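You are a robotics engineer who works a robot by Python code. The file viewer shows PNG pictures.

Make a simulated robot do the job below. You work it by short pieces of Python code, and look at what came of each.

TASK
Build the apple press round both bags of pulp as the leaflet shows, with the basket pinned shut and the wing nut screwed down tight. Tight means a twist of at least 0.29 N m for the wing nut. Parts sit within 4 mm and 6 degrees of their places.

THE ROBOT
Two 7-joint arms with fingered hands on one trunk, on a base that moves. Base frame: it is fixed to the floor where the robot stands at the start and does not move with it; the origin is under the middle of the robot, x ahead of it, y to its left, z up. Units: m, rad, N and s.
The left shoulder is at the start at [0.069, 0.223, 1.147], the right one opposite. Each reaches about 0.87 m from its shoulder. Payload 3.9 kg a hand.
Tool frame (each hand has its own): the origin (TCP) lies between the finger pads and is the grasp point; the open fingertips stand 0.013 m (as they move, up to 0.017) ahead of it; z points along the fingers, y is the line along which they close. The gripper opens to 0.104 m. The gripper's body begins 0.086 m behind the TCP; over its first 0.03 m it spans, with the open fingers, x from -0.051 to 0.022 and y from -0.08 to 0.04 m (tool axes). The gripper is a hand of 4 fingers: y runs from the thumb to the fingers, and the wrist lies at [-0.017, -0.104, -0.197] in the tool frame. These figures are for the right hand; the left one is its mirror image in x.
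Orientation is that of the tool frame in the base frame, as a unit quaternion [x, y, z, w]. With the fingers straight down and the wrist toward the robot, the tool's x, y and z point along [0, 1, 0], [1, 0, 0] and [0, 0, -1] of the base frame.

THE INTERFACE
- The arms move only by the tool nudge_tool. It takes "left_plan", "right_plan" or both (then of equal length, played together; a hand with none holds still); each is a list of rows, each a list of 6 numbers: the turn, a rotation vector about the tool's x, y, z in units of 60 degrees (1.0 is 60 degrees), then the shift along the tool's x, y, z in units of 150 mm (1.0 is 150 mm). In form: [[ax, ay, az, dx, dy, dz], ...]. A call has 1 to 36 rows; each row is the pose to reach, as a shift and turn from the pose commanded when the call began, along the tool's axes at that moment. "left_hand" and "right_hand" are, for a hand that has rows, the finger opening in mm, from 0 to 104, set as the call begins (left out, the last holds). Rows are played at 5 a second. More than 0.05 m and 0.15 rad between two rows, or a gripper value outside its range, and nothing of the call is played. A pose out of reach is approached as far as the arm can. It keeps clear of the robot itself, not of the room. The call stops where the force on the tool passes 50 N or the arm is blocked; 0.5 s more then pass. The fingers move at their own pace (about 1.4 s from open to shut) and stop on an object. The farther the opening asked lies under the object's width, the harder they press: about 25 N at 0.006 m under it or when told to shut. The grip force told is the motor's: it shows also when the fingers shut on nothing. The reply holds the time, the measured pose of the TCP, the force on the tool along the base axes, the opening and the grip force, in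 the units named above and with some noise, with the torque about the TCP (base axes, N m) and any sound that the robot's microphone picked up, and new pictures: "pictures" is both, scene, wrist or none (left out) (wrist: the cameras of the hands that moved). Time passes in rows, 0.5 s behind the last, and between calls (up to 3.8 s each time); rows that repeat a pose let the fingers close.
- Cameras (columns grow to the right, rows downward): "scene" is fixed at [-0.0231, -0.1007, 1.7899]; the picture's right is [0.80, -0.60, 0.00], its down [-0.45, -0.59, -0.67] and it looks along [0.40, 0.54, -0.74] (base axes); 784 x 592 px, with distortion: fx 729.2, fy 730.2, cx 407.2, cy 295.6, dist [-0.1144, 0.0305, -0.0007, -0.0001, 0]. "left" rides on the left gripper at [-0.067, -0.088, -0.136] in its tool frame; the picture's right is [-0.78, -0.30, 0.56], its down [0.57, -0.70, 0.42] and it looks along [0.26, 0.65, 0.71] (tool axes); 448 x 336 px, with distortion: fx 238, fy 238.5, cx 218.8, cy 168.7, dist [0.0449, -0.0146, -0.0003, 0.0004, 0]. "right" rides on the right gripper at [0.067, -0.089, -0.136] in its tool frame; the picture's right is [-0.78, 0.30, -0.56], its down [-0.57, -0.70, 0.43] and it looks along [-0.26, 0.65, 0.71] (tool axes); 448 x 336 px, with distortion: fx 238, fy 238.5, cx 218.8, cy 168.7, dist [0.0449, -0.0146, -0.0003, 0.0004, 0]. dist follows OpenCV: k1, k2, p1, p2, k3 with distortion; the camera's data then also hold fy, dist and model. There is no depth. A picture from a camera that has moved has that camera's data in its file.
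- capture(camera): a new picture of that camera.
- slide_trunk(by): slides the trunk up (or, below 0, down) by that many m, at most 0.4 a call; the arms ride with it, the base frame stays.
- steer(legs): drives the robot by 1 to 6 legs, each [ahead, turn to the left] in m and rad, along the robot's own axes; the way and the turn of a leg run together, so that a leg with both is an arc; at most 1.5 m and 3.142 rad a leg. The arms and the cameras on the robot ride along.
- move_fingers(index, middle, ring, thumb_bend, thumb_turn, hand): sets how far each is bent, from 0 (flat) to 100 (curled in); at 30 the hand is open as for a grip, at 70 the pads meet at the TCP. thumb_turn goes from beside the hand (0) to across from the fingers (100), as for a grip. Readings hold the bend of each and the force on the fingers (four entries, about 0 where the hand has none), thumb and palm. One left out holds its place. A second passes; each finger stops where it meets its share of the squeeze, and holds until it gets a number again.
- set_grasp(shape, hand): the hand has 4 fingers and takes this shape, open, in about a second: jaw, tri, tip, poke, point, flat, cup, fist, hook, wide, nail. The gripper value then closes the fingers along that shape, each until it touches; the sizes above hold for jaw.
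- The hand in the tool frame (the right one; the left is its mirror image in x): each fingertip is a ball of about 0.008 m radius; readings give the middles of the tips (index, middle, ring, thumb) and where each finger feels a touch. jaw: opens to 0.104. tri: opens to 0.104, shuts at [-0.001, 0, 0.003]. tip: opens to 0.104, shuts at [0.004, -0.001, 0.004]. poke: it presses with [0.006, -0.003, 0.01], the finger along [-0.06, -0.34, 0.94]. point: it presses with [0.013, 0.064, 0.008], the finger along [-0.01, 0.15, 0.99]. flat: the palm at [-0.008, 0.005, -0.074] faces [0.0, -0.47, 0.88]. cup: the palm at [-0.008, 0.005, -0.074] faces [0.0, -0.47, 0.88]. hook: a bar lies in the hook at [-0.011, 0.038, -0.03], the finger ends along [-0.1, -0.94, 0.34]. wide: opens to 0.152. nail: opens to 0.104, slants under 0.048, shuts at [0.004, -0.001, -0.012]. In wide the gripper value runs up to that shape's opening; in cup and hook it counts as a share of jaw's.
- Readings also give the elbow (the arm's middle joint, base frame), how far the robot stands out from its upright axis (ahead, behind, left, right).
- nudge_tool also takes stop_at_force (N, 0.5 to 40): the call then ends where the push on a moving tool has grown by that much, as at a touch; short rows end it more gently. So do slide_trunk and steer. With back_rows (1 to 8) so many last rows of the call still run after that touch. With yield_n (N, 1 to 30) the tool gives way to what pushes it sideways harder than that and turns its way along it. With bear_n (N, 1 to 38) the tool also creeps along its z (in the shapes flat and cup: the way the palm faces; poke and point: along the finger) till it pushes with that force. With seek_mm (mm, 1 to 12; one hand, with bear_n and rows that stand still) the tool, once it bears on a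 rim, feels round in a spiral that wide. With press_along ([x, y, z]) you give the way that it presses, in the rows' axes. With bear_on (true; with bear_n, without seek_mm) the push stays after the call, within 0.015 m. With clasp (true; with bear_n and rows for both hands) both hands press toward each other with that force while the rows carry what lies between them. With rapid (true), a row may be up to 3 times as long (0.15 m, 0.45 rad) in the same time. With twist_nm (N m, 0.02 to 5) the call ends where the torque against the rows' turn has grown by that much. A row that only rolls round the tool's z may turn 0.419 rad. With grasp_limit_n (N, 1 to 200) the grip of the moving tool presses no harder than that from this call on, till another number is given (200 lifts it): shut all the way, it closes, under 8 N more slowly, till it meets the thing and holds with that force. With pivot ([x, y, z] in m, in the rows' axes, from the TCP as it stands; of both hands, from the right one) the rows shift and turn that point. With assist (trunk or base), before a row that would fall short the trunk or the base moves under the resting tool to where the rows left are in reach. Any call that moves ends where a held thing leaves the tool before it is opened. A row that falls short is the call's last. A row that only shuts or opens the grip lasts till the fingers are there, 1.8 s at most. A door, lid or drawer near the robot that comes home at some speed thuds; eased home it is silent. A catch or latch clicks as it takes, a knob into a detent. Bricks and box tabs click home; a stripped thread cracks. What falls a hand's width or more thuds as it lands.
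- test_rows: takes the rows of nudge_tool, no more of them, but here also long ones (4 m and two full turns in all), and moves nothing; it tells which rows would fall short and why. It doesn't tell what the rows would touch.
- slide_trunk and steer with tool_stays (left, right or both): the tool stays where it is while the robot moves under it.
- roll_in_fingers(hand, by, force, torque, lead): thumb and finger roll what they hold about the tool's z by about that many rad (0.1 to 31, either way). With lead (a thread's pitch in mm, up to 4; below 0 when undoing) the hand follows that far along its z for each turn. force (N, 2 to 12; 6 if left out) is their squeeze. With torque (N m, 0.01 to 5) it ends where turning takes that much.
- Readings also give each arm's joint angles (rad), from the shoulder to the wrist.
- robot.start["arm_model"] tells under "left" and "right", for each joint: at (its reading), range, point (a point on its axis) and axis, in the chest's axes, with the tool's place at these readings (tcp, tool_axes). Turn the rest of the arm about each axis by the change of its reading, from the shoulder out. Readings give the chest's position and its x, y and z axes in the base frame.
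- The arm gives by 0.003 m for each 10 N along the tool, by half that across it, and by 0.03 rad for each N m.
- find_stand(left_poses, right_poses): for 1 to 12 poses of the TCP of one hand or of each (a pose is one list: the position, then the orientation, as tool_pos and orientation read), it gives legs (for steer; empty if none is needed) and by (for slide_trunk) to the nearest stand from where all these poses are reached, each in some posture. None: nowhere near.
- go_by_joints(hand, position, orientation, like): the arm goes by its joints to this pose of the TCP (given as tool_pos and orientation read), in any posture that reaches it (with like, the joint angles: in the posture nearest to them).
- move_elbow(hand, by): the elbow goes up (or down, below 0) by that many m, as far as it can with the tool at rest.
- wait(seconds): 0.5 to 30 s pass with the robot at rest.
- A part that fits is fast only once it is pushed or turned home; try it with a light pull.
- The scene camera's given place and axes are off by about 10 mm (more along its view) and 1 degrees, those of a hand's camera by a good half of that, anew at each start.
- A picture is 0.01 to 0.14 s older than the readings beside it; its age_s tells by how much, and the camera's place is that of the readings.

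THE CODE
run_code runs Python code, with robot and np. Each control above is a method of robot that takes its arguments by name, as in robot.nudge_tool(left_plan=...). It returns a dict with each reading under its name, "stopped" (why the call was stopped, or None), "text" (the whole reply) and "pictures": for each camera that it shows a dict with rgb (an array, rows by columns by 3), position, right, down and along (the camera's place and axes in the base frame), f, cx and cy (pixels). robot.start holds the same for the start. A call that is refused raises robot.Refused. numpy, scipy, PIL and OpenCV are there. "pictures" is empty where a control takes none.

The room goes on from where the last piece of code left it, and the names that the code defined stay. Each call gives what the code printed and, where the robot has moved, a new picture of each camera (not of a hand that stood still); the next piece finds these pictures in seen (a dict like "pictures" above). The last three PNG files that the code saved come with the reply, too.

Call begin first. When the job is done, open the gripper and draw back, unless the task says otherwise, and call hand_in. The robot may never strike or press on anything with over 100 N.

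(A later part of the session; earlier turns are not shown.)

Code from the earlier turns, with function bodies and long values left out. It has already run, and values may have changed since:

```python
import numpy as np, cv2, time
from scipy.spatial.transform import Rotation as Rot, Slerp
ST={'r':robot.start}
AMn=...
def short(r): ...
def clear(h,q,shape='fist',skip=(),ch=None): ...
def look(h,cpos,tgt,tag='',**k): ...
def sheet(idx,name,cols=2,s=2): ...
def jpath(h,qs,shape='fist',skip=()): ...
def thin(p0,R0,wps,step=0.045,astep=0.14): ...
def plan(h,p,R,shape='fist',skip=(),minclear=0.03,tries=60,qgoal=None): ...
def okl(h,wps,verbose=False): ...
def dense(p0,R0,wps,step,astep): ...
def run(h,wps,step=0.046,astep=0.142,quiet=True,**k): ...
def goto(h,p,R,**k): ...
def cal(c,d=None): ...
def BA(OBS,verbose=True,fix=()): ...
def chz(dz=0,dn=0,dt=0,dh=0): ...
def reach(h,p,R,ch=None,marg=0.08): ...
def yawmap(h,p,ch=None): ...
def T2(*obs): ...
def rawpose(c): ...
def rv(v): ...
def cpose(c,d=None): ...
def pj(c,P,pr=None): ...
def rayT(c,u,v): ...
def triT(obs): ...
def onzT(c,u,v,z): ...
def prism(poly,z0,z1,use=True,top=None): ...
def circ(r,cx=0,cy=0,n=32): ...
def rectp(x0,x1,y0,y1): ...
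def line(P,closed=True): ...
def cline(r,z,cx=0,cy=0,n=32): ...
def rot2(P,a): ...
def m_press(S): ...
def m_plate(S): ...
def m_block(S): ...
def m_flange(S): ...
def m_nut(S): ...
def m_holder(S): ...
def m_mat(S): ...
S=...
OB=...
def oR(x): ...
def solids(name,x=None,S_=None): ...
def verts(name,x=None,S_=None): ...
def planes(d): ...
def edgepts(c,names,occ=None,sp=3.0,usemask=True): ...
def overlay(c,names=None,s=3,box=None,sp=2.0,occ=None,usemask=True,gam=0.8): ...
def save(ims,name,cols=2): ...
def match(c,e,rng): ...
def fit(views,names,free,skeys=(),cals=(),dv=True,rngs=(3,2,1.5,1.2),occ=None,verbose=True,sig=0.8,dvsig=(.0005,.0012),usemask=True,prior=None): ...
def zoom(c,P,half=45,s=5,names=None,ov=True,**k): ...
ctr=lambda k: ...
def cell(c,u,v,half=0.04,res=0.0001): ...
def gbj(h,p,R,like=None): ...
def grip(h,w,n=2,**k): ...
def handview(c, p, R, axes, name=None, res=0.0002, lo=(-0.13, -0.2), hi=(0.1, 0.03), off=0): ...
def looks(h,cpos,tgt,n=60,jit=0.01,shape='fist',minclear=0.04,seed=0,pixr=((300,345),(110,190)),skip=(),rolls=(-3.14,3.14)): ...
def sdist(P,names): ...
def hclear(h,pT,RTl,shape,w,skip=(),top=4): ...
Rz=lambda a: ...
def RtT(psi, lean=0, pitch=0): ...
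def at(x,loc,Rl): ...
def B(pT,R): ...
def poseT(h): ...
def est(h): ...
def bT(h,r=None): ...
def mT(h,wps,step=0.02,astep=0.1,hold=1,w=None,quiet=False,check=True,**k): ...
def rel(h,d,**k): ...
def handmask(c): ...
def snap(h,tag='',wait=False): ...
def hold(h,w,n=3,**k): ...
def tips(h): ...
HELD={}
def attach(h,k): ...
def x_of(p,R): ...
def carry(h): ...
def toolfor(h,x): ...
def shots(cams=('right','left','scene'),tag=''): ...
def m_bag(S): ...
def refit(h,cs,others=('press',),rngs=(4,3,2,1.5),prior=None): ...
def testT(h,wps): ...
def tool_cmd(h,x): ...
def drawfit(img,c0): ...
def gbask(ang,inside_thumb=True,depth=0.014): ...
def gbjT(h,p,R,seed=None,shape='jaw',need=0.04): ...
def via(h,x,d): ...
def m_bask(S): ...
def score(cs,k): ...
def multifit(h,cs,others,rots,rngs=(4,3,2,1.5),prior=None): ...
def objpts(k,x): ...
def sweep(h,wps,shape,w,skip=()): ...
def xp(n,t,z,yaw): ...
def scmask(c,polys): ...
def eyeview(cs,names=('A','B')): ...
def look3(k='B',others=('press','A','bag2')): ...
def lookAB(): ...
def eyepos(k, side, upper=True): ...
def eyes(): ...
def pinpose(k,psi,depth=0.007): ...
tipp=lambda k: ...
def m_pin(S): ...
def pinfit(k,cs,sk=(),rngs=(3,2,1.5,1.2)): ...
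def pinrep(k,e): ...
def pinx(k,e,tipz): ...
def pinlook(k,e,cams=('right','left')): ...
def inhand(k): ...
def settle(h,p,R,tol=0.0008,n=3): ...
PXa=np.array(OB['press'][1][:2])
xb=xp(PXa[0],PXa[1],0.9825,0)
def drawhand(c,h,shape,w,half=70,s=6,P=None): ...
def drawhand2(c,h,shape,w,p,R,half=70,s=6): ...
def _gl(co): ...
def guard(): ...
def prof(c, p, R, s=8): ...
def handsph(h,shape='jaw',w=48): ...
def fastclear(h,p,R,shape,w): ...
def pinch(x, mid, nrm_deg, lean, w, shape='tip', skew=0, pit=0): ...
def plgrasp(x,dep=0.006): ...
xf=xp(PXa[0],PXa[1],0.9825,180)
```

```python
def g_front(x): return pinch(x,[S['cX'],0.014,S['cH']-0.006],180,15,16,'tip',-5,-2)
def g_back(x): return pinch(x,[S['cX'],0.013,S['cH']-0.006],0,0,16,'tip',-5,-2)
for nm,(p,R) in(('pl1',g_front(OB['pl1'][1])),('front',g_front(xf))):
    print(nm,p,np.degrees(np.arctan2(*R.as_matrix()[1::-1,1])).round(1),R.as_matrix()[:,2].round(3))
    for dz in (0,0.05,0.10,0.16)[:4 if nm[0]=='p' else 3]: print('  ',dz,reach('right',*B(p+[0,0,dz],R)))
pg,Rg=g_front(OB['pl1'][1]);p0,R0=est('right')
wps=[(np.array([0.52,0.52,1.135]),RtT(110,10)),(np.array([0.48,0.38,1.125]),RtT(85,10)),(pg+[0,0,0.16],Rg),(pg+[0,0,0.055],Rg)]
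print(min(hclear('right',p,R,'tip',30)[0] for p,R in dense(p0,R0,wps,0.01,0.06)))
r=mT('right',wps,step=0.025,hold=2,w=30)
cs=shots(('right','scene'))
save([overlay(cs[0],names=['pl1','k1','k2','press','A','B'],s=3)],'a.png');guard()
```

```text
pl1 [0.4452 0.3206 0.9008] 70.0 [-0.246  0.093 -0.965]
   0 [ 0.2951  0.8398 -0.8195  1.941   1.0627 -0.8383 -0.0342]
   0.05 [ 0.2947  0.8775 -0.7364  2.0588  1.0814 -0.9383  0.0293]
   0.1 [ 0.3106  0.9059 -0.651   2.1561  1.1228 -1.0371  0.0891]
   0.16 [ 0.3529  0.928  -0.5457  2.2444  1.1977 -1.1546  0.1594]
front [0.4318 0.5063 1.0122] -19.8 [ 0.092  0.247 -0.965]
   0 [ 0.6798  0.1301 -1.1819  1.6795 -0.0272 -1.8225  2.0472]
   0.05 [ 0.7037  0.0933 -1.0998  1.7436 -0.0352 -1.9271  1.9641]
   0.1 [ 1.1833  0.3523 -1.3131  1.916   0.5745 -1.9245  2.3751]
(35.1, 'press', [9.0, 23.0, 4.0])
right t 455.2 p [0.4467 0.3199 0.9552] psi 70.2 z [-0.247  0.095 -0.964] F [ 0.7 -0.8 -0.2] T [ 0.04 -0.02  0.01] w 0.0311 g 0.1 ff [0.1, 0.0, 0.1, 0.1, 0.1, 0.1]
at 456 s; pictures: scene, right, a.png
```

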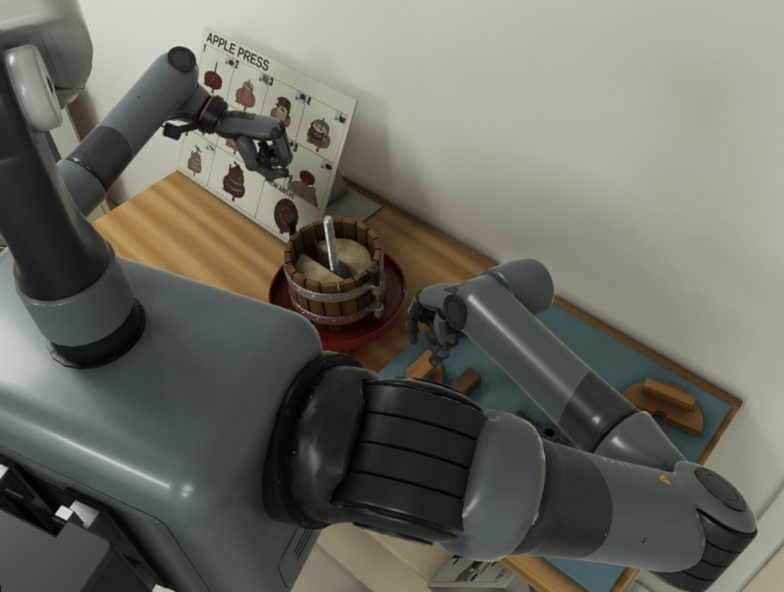

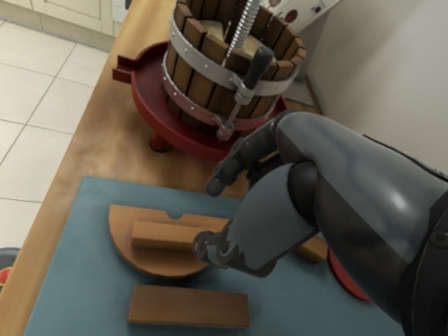

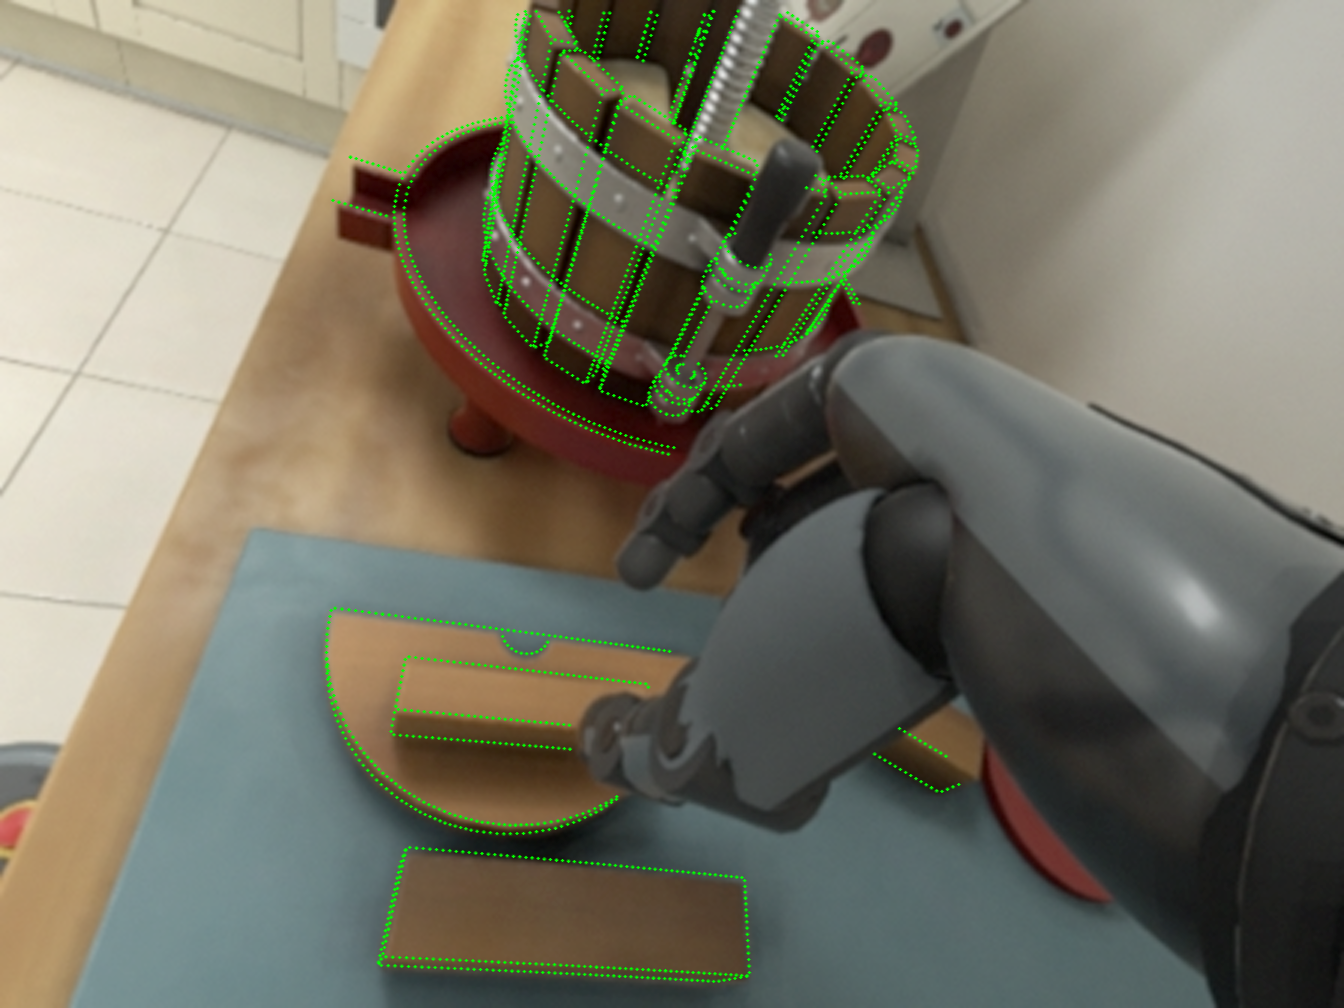

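```python
r=mT('right',[(pg+[0,0,0.02],Rg)],step=0.012,hold=1,w=28,quiet=True)
r=mT('right',[(pg,Rg)],step=0.004,hold=2,stop_at_force=3)
settle('right',pg,Rg)
cs=shots(('right',));tips('right')
save([zoom(cs[0],pg,80,6,names=['pl1','k2'])],'a.png');print(pg)
```

```text
right t 458.5 p [0.4449 0.3212 0.9002] psi 70.1 z [-0.247  0.095 -0.964] F [-0.9  0.4  0.2] T [-0.04 -0.01 -0.03] w 0.0305 g 0.1 ff [0.0, 0.0, 0.0, 0.1, 0.0, 0.1] 
right t 458.5 p [0.4449 0.3212 0.9002] psi 70.1 z [-0.247  0.095 -0.964] F [-0.9  0.4  0.2] T [-0.04 -0.01 -0.03] w 0.0305 g 0.1 ff [0.0, 0.0, 0.0, 0.1, 0.0, 0.1] 
tips [[9.2, 21.2, 3.6], [-11.2, -3.1, -45.4], [-30.0, -6.5, -54.2], [0.0, -23.4, 2.3]] [60.0, 93.0, 95.0, 58.0, 100.0] {}
[0.4452 0.3206 0.9008]
at 459 s; pictures: scene, right, a.png
```

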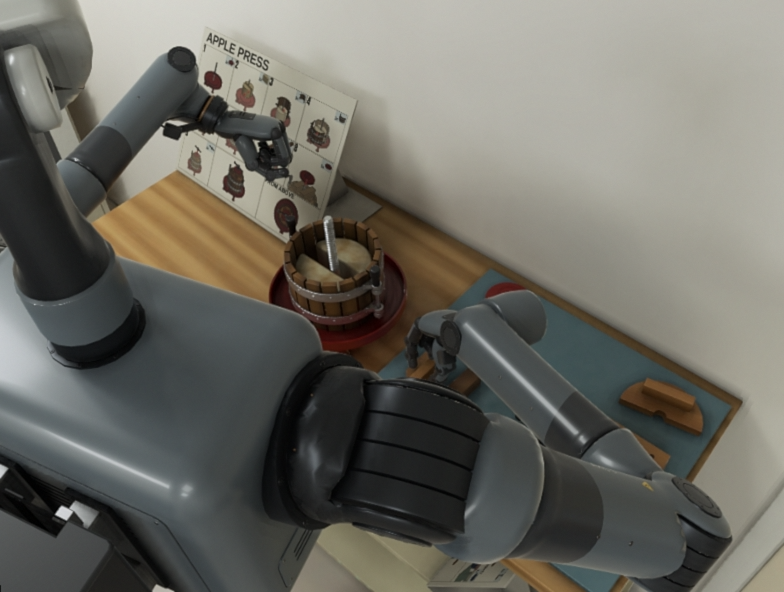

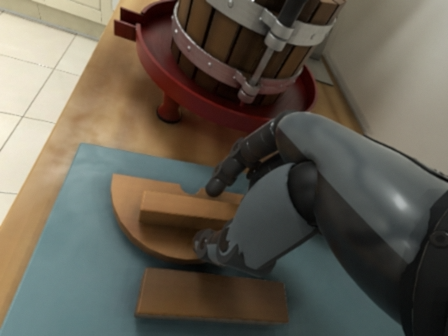

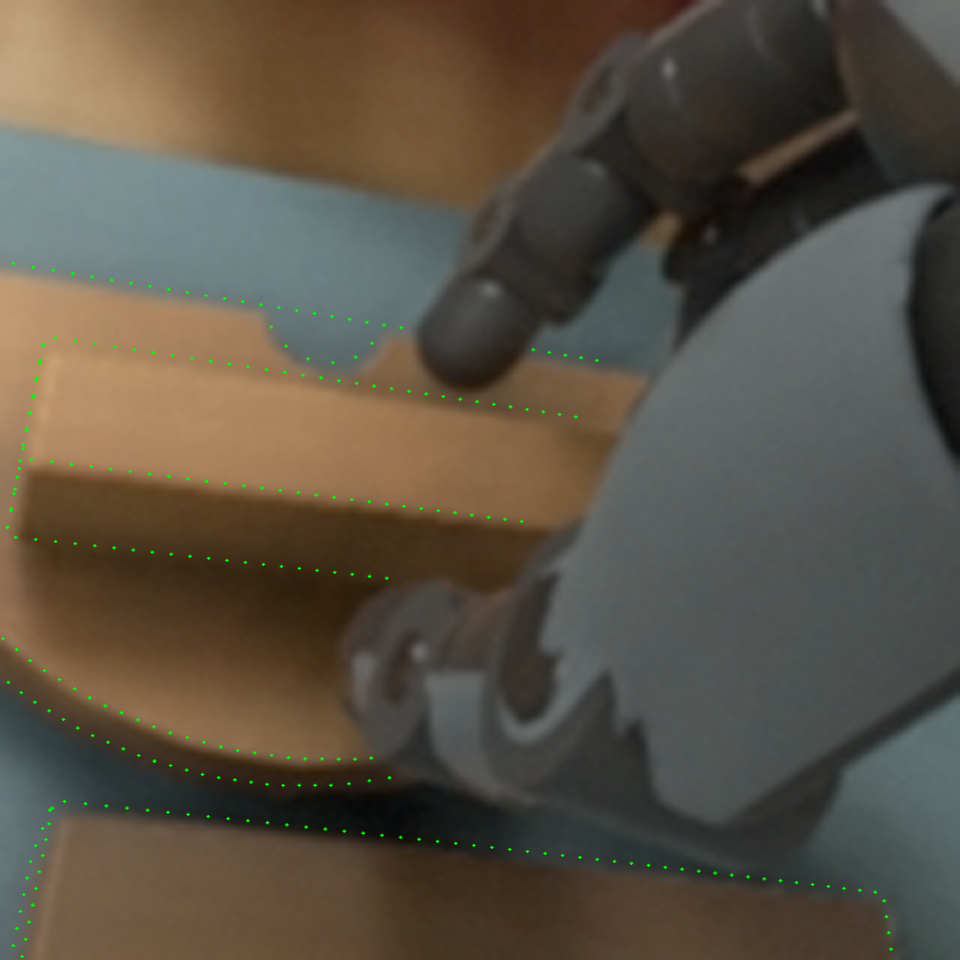

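```python
r=hold('right',0,8,grasp_limit_n=20);tips('right')
attach('right','pl1');x_des=OB['pl1'][1].copy()
r=rel('right',[0,0,0.02],step=0.004,hold=3)
carry('right');cs=shots(('right',))
print(OB['pl1'][1])
refit('right',cs,others=('k2','press','A','B'))
save([zoom(cs[0],poseT('right')[0],110,4,names=['pl1','k2'])],'a.png')
```

```text
right t 461.8 p [0.4451 0.3212 0.9004] psi 70.1 z [-0.247  0.095 -0.964] F [ 0.5 -0.1 -0.1] T [-0.04 -0.   -0.01] w 0.0099 g 19.7 ff [18.2, 0.0, 0.1, 0.1, 18.0, 0.0] 
tips [[7.9, 10.4, 3.9], [-10.3, -2.3, -57.3], [-29.9, -4.8, -63.9], [-1.8, -14.1, 1.6]] [68.0, 100.0, 100.0, 65.0, 100.0] {'right_touch': [[0.0068, 0.0074, 0.0031], None, None, [-0.0001, -0.008, 0.0025]]}
right t 463.7 p [0.444  0.3212 0.9194] psi 70.1 z [-0.247  0.095 -0.964] F [ 0.1 -1.1 -0.6] T [ 0.01 -0.   -0.02] w 0.01 g 20.1 ff [18.8, 0.0, 0.1, 0.0, 19.0, 0.0] 
[ 0.4255  0.354   0.8901 -1.5744 -0.     -0.    ]
n 1683 median|e| 0.43
  pl1 [0.4251 0.3526 0.8897] [-87.9  -0.3  -0.9] sd [0.19, 0.21, 0.53, 0.28, 0.26, 0.48]
at 464 s; pictures: scene, right, a.png
```

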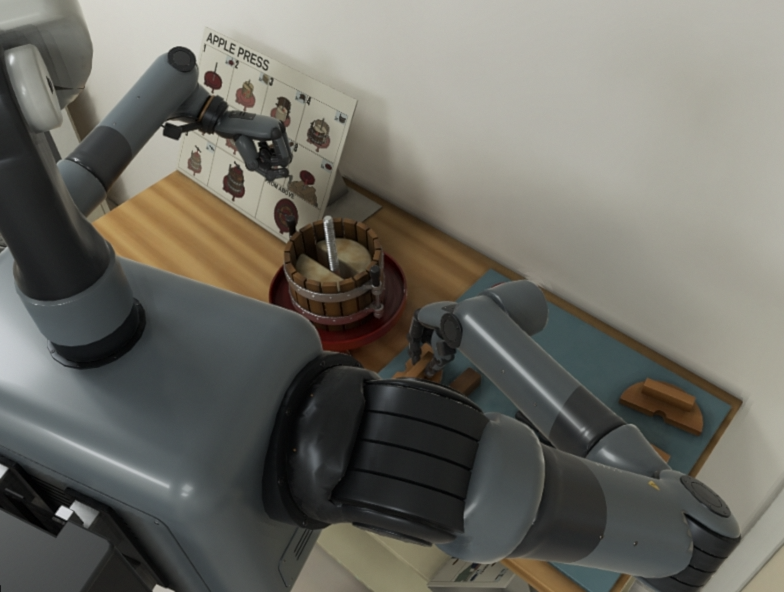

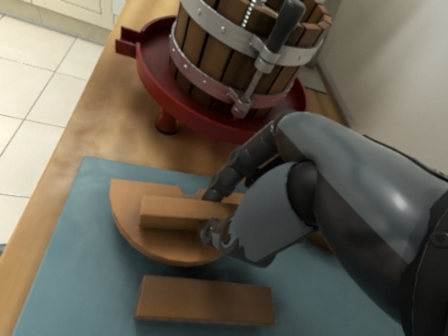

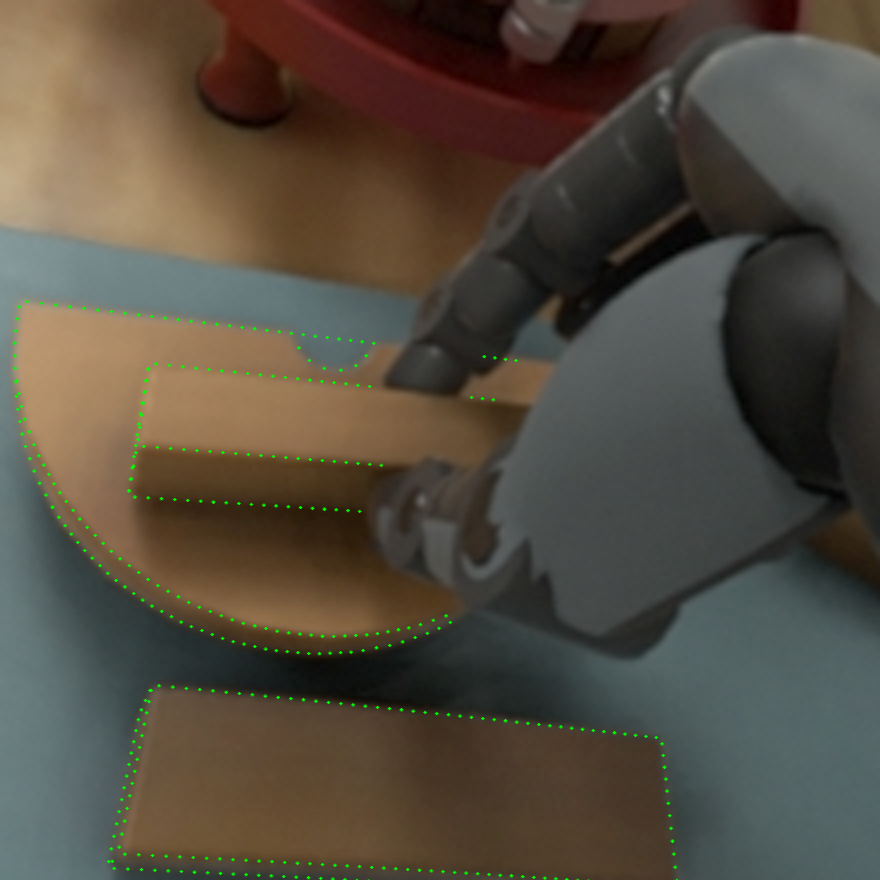

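```python
x0=OB['pl1'][1].copy()
wps=[toolfor('right',xp(x0[0],x0[1]-0.005,1.045,-88)),toolfor('right',xp(0.43,0.40,1.05,-140)),toolfor('right',xp(0.435,0.46,1.05,-178)),toolfor('right',xp(0.44,PXa[1],1.045,180)),toolfor('right',xp(PXa[0]-0.015,PXa[1],1.03,180))]
sweep('right',wps,'tip',14);testT('right',wps)
```

```text
part (0.0083, 'k2', [0.445, 0.321, 0.93]) hand (13.6, 'press', [11.0, 25.0, -8.0])
19 every row is in reach
at 464 s; pictures: scene
```

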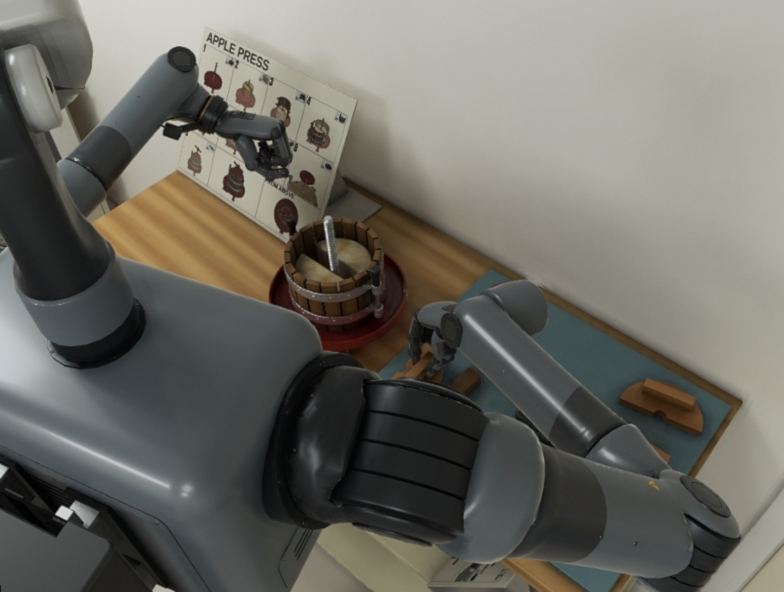

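```python
r=mT('right',wps[:2],step=0.015,astep=0.08,hold=1)
if not r['stopped'] and not short(r):
    print(r['right_joint angles'])
    r=mT('right',wps[2:],step=0.012,astep=0.08,hold=2,stop_at_force=5)
    print(r['right_joint angles'])
def plook(k,tgt,others=('press','A','B'),cams=('right','left'),half=(100,75),s=(4,6)):
    carry('right');cs=shots(cams);refit('right',cs,others=others,rngs=(3,2,1.5,1.2),prior=[.003,.003,.003,.05,.05,.05])
    x=OB[k][1];print('err mm',((x[:3]-tgt[:3])*1e3).round(1),'yaw',round((np.degrees(x[3]-tgt[3])+180)%360-180,1),'tilt',np.degrees(x[4:]).round(1))
    save([zoom(c,x[:3],hh,ss,names=[k,*others]) for c,hh,ss in zip(cs,half,s)],'a.png',2);return cs
cs=plook('pl1',xf)
```

```text
right t 469.4 p [0.4178 0.3654 1.08  ] psi 17.9 z [-0.081  0.268 -0.96 ] F [-0.5 -0.2 -0.9] T [0.   0.01 0.02] w 0.0105 g 20.3 ff [19.0, 0.0, 0.0, 0.0, 19.0, 0.0] 
[0.389, 0.764, -0.913, 2.428, 0.227, -1.475, 1.398]
right t 476.4 p [0.418  0.5078 1.0589] psi -21.5 z [ 0.103  0.251 -0.962] F [ 0.2  0.1 -1.1] T [-0.02  0.    0.04] w 0.0105 g 19.4 ff [19.0, 0.0, 0.0, 0.0, 18.9, 0.0] 
[0.583, -0.014, -1.059, 1.714, -0.218, -1.937, 1.892]
n 2892 median|e| 0.37
  pl1 [0.4496 0.5235 1.0288] [-182.5   -1.5   -0.2] sd [0.12, 0.15, 0.24, 0.18, 0.22, 0.22]
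err mm [-15.5  -1.4  46.3] yaw -2.5 tilt [-1.5 -0.2]
at 477 s; pictures: scene, right, a.png
```

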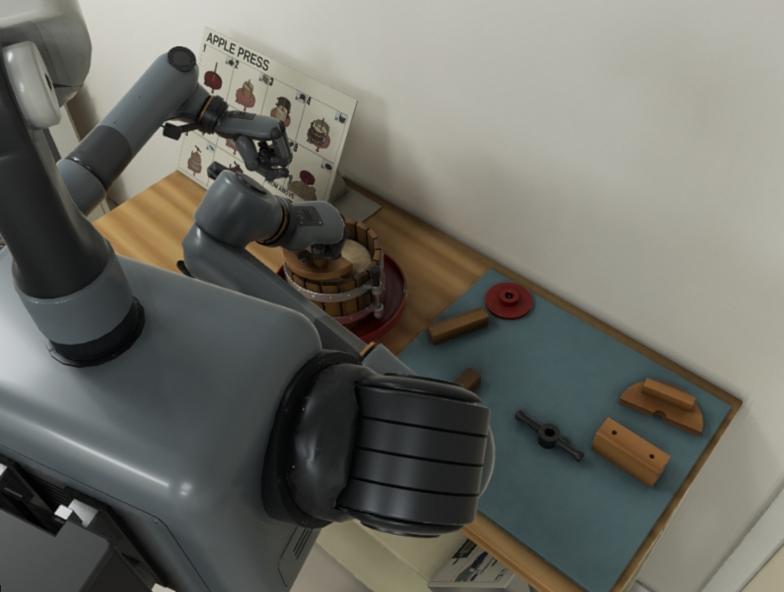

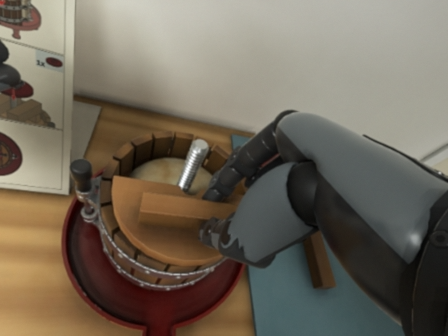

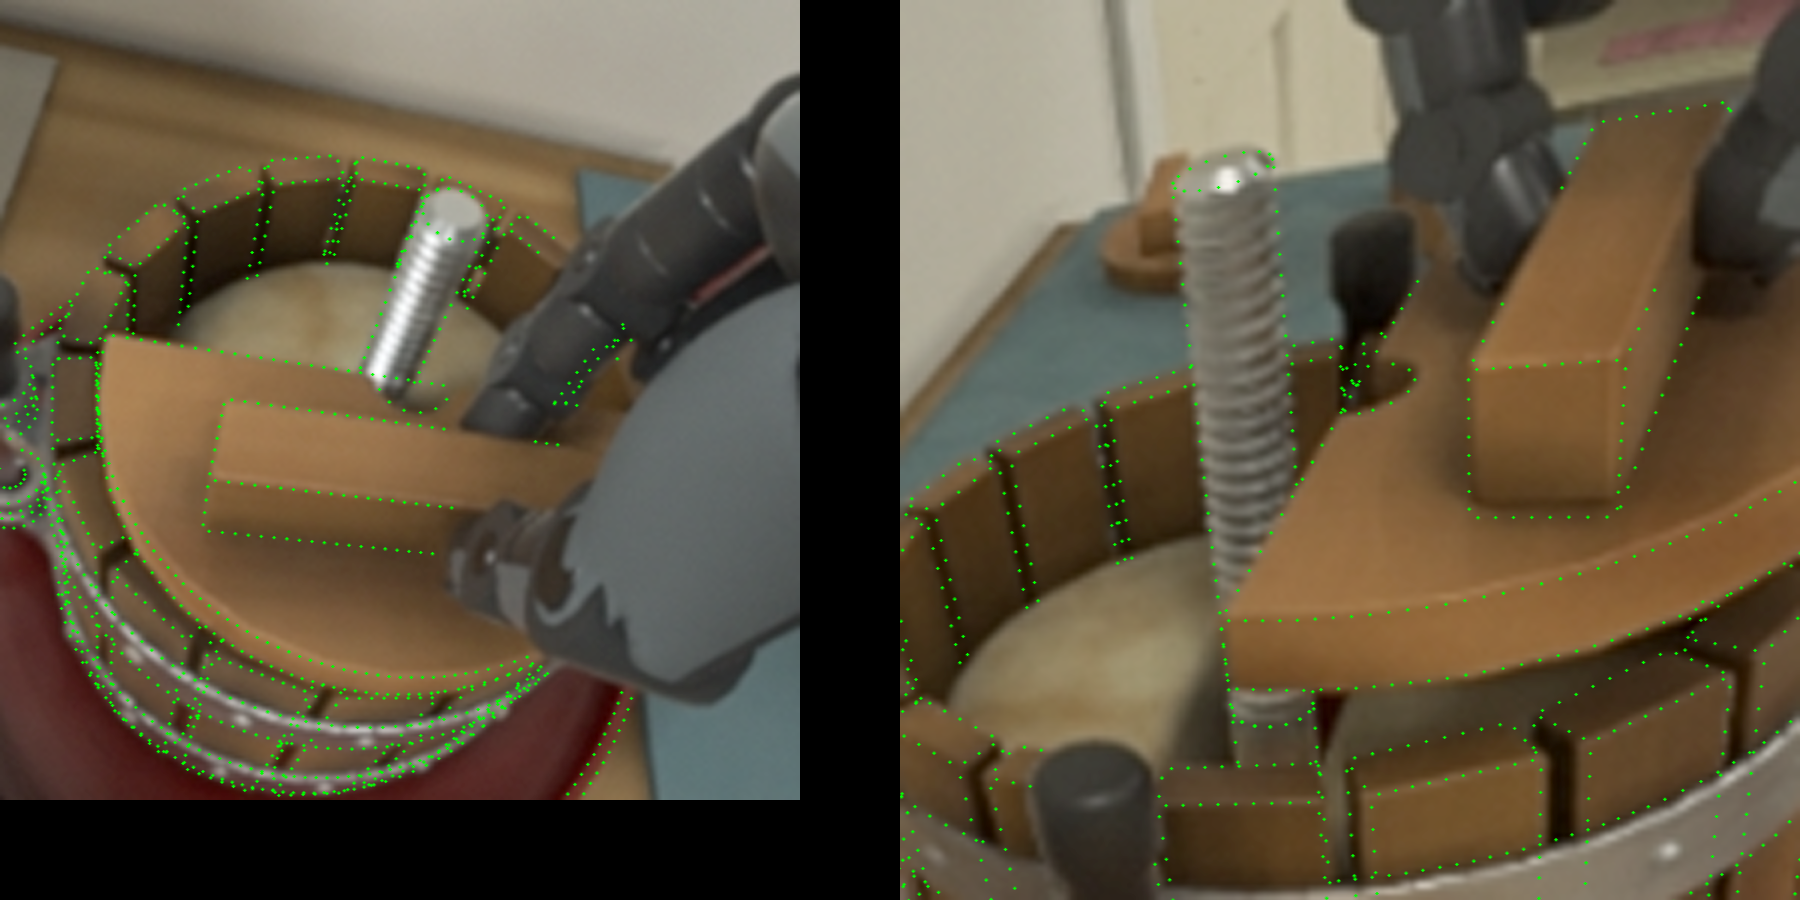

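```python
xf=xp(PXa[0]-0.001,PXa[1]-0.0003,0.9825,180)
r=mT('right',[via('right',xf,[-0.010,0,0.042]),via('right',xf,[-0.0005,0,0.038])],step=0.002,astep=0.02,hold=3,stop_at_force=2.5)
cs=plook('pl1',xf)
print(fastclear('right',*toolfor('right',xf),'tip',12),fastclear('right',*toolfor('right',xf),'tip',19))
```

```text
right t 479.7 p [0.4323 0.5058 1.0521] psi -19.5 z [ 0.09   0.281 -0.955] F [ 0.  -0.4 -1.2] T [-0.01  0.   -0.01] w 0.0105 g 20.1 ff [18.9, 0.0, 0.0, 0.1, 19.0, 0.1] 
n 2915 median|e| 0.37
  pl1 [0.4638 0.5236 1.0216] [179.6   0.    0.3] sd [0.11, 0.14, 0.24, 0.18, 0.23, 0.23]
err mm [-0.2 -1.  39.1] yaw -0.4 tilt [0.  0.3]
(5.0, 'sp', [11.0, 24.0, -8.0]) (3.4, 'wall', [1.0, -26.0, -11.0])
at 480 s; pictures: scene, right, a.png
```

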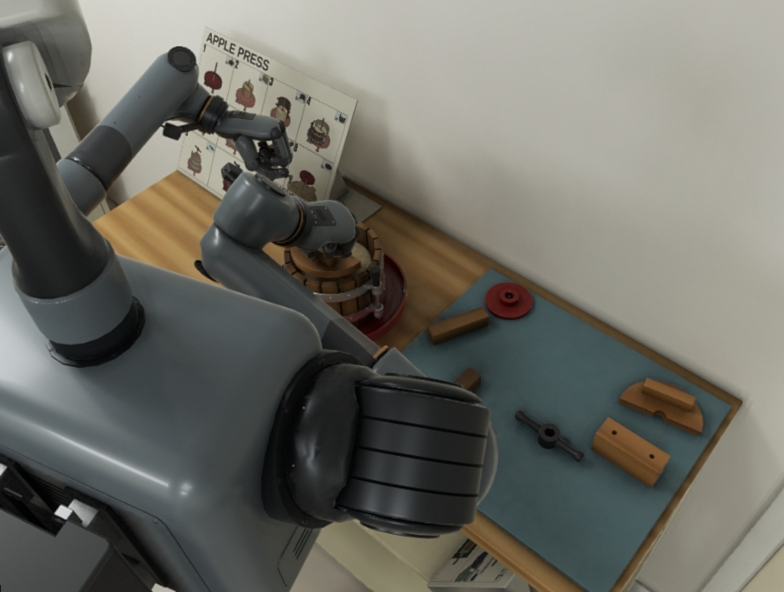

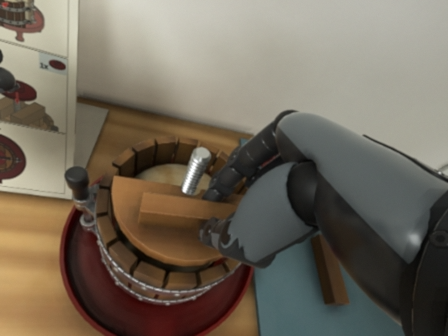

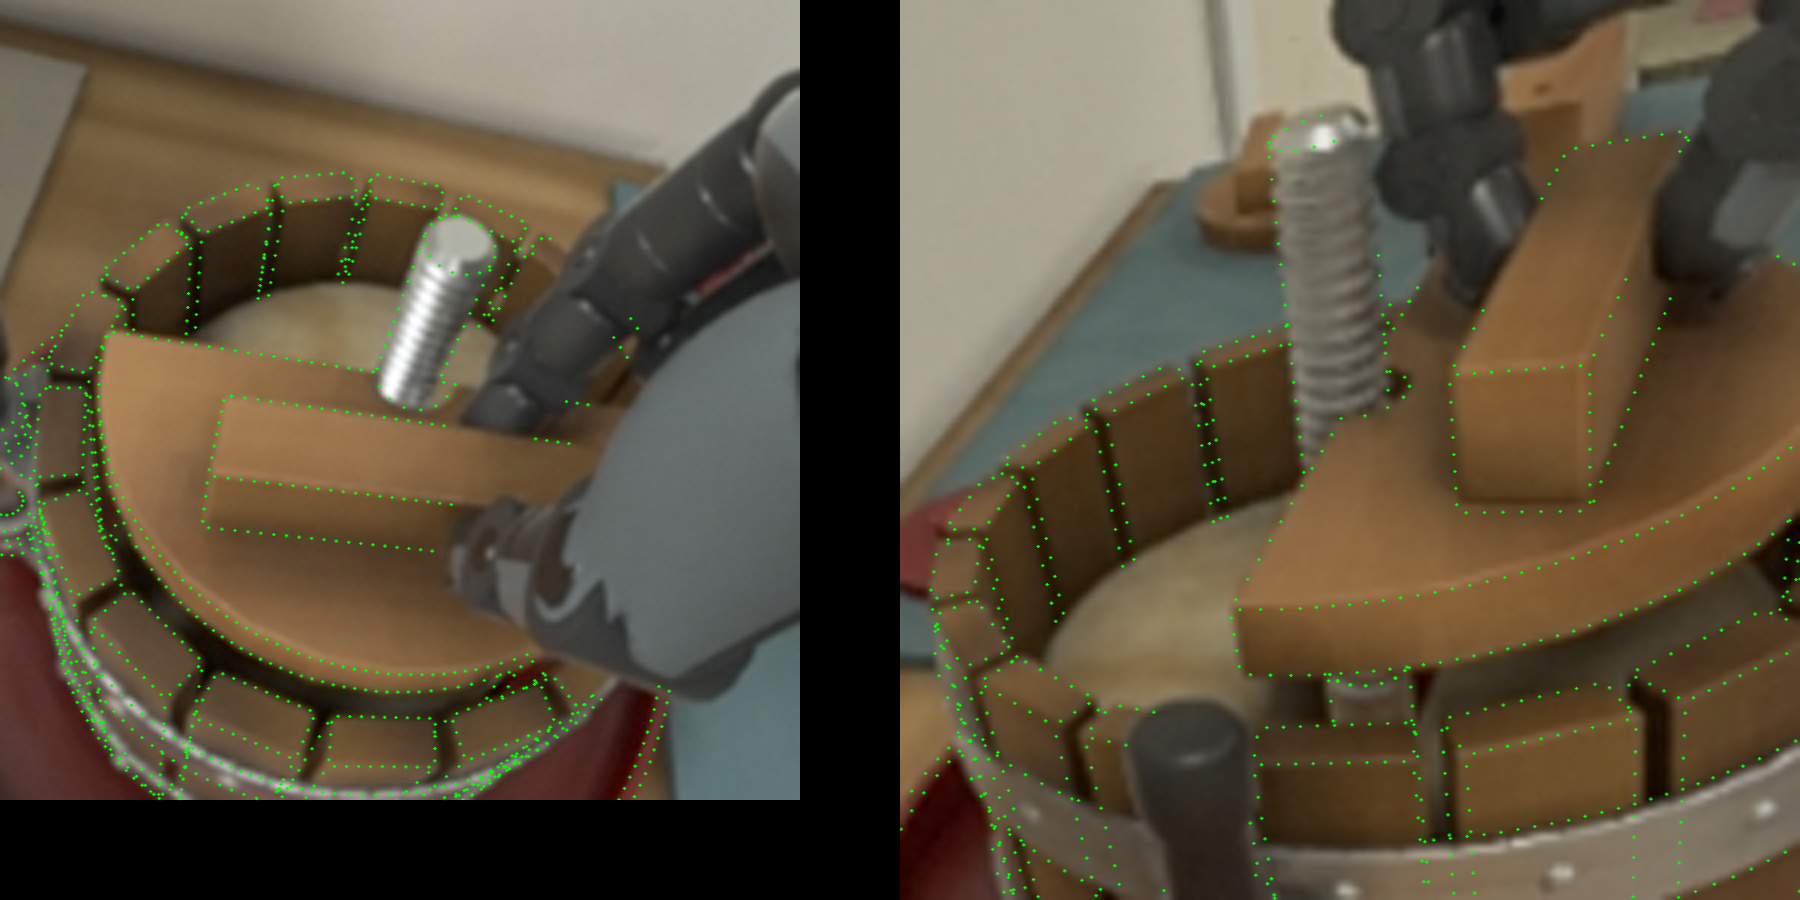

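```python
r=mT('right',[via('right',xf,[0,0,0.034]),via('right',xf,[0,0,0.010])],step=0.002,astep=0.02,hold=3,stop_at_force=2.5)
cs=plook('pl1',xf)
```

```text
right t 484.2 p [0.4307 0.5069 1.02  ] psi -18.9 z [ 0.093  0.285 -0.954] F [ 0.1  0.4 -1.1] T [-0.03  0.01  0.  ] w 0.0105 g 19.6 ff [18.9, 0.0, 0.0, 0.0, 18.9, 0.0] 
n 2854 median|e| 0.37
  pl1 [0.4631 0.5246 0.9904] [-180.    -0.3   -0.2] sd [0.15, 0.22, 0.26, 0.2, 0.28, 0.25]
err mm [-1.   0.   7.9] yaw -0.0 tilt [-0.3 -0.2]
at 485 s; pictures: scene, right, a.png
```

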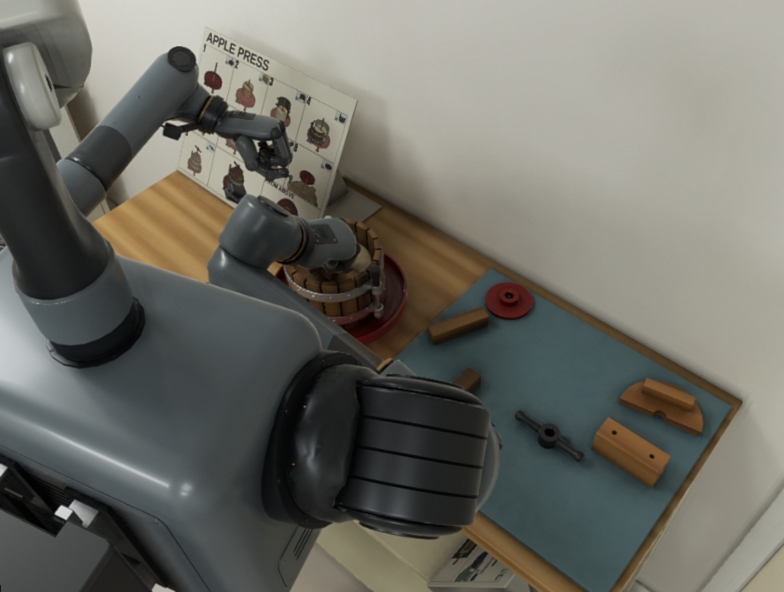

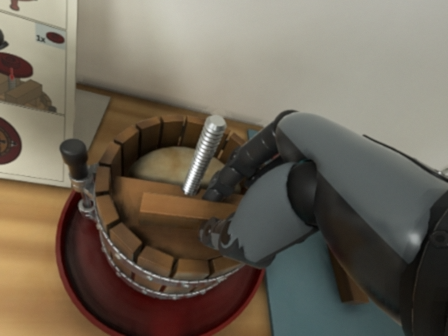

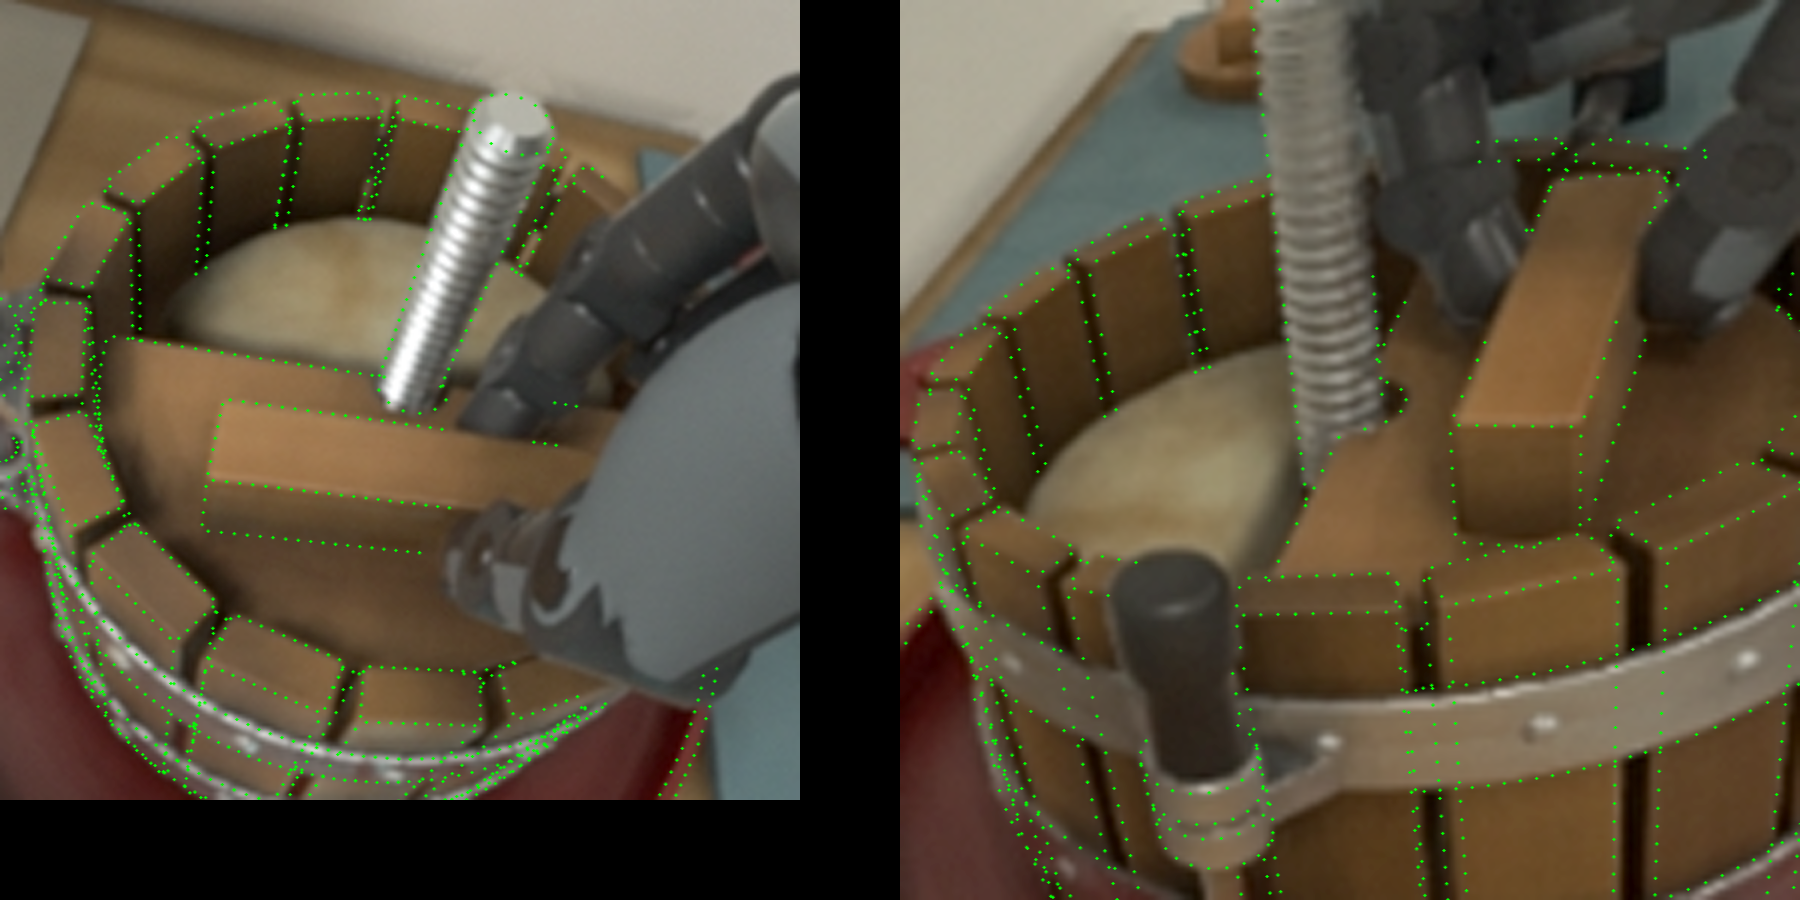

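```python
r=mT('right',[via('right',xf,[0.0003,0,0.006]),via('right',xf,[0.0003,0,-0.003])],step=0.001,astep=0.02,hold=2,stop_at_force=2)
cs=plook('pl1',xf);bT('right')
```

```text
right t 486.9 p [0.4321 0.5052 1.0164] psi -18.9 z [ 0.093  0.285 -0.954] F [ 0.1 -0.5  0.9] T [ 0.01 -0.03 -0.04] w 0.0106 g 20.0 ff [19.3, 0.0, 0.1, 0.1, 19.2, 0.0] STOP: stopped in row 8 (right hand): the force on the tool changed by as much as was asked; the commanded pose now lies on the row's line, as far along as the tool got
    ["stopped in row 8 (right hand): the force on the tool changed by as much as was asked; the commanded pose now lies on the row's line, as far along as the tool got"]
n 2881 median|e| 0.37
  pl1 [0.4645 0.5235 0.9862] [180.3  -0.2  -0.4] sd [0.15, 0.2, 0.27, 0.2, 0.28, 0.24]
err mm [ 0.4 -1.1  3.7] yaw 0.3 tilt [-0.2 -0.4]
right t 487.4 p [0.4321 0.5052 1.0164] psi -18.9 z [ 0.093  0.285 -0.954] F [ 0.  -0.3  0.7] T [0.02 0.01 0.  ] w 0.0106 g 19.8 ff [19.1, 0.0, 0.1, 0.1, 19.2, 0.1]
at 487 s; pictures: scene, right, a.png
```

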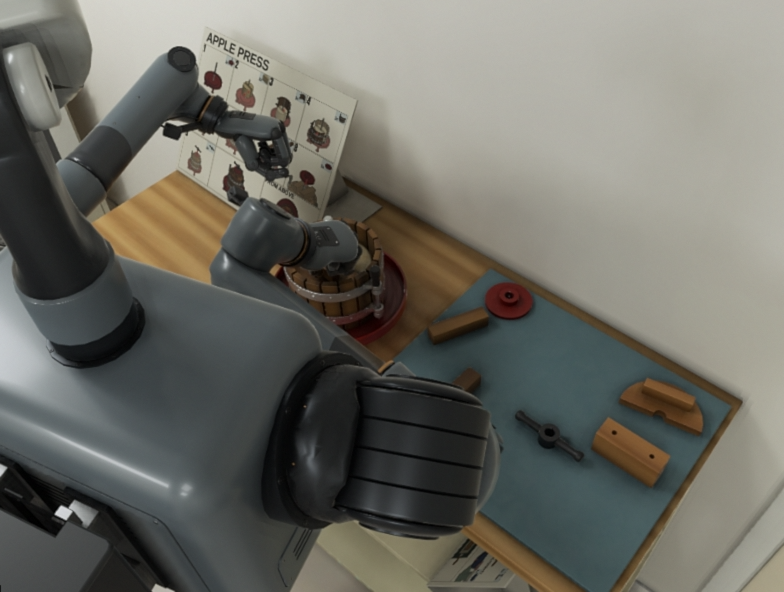

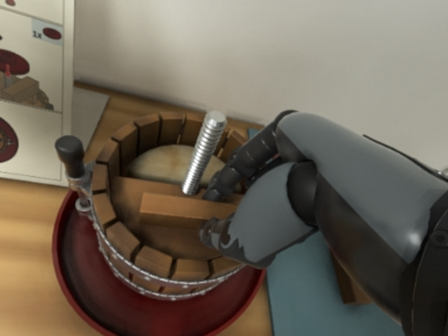

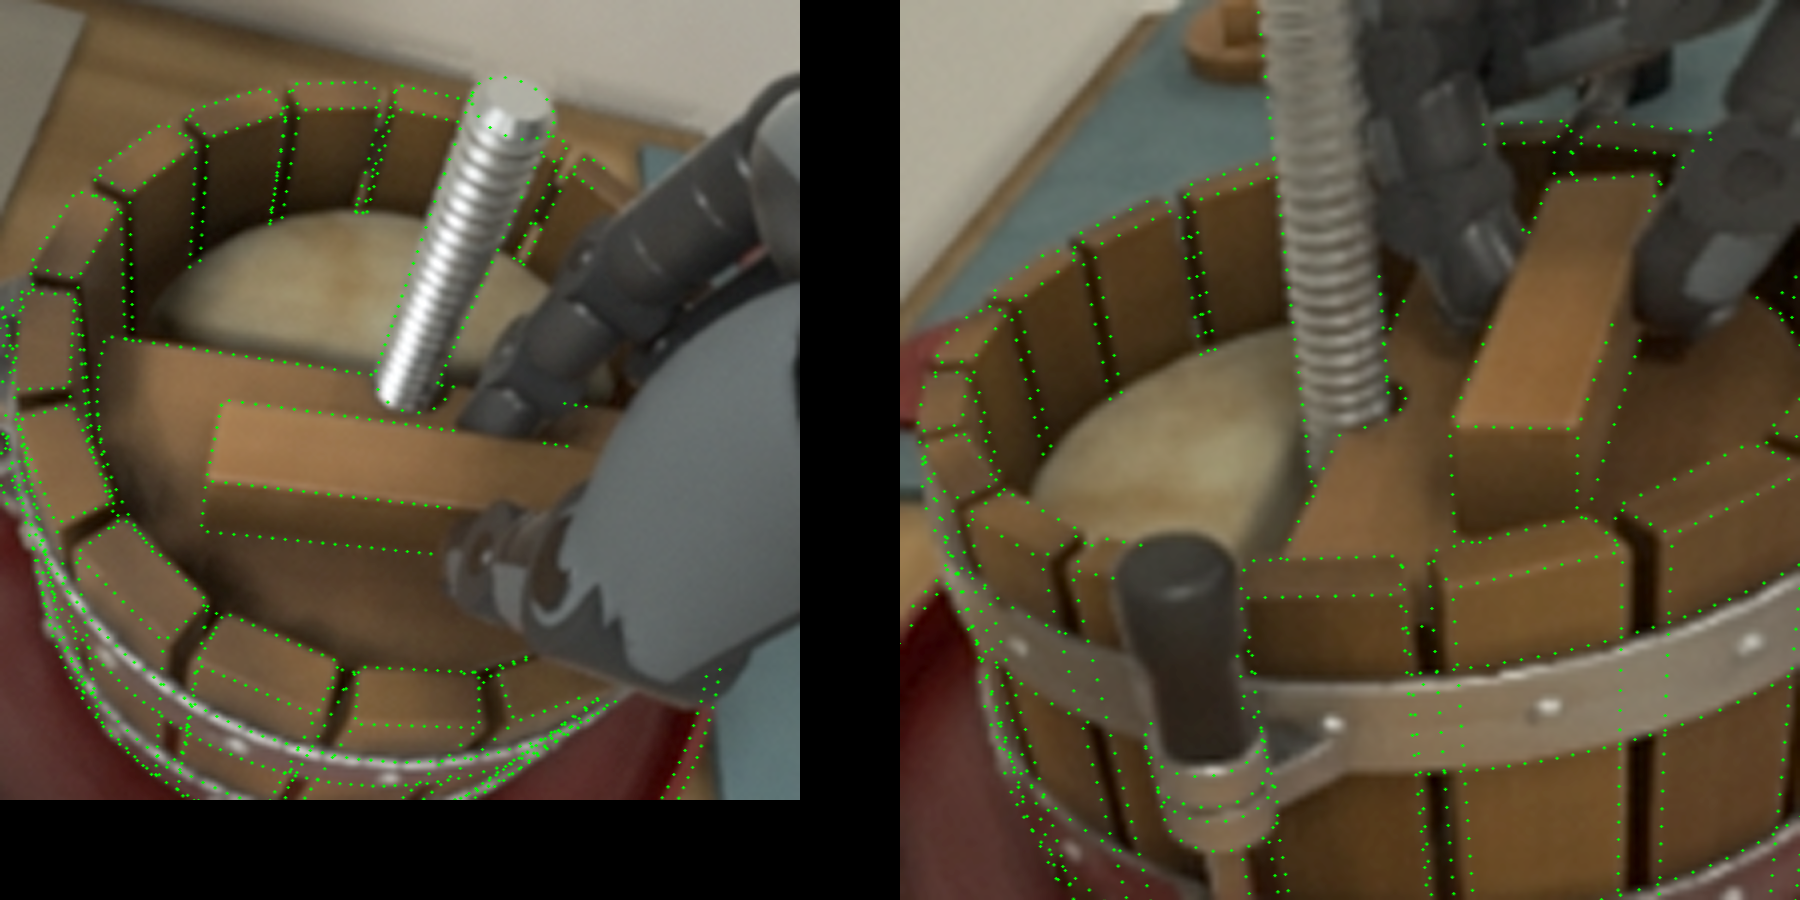

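```python
r=hold('right',0,3,grasp_limit_n=5)
r=hold('right',20,4);HELD.pop('right',None);tips('right')
p0,R0=est('right');zt=R0.as_matrix()[:,2]
wps=[(p0+[0,0,0.004],R0),(p0+[0,-0.002,0.012],R0),(p0+[-0.002,-0.008,0.03],R0),(p0+[-0.005,-0.035,0.06],R0)]
print([hclear('right',p,R,'tip',20,top=1)[0][:2] for p,R in dense(p0,R0,wps,0.006,0.06)])
```

```text
right t 488.5 p [0.432  0.5053 1.0164] psi -18.8 z [ 0.092  0.286 -0.954] F [-0.2 -0.5  0.4] T [0.01 0.01 0.  ] w 0.0123 g 6.0 ff [6.5, 0.0, 0.0, 0.0, 6.3, 0.0] 
right t 490.2 p [0.4321 0.5054 1.0162] psi -18.9 z [ 0.092  0.286 -0.954] F [-0.  -0.2  0.1] T [-0.03  0.01 -0.04] w 0.0204 g 0.1 ff [0.0, 0.0, 0.0, 0.0, 0.0, 0.1] 
tips [[7.8, 17.1, 4.1], [-11.1, -4.2, -45.9], [-29.8, -7.0, -54.4], [-1.0, -19.3, 3.0]] [63.0, 93.0, 95.0, 62.0, 100.0] {}
[(2.0, 'pl1'), (2.0, 'pl1'), (1.9, 'pl1'), (3.0, 'pl1'), (7.5, 'pl1'), (10.7, 'pl1'), (13.6, 'press'), (17.3, 'press'), (20.9, 'press'), (24.6, 'press'), (28.1, 'press'), (32.0, 'press'), (32.7, 'pin2'), (35.4, 'pin2')]
at 490 s; pictures: scene, right
```

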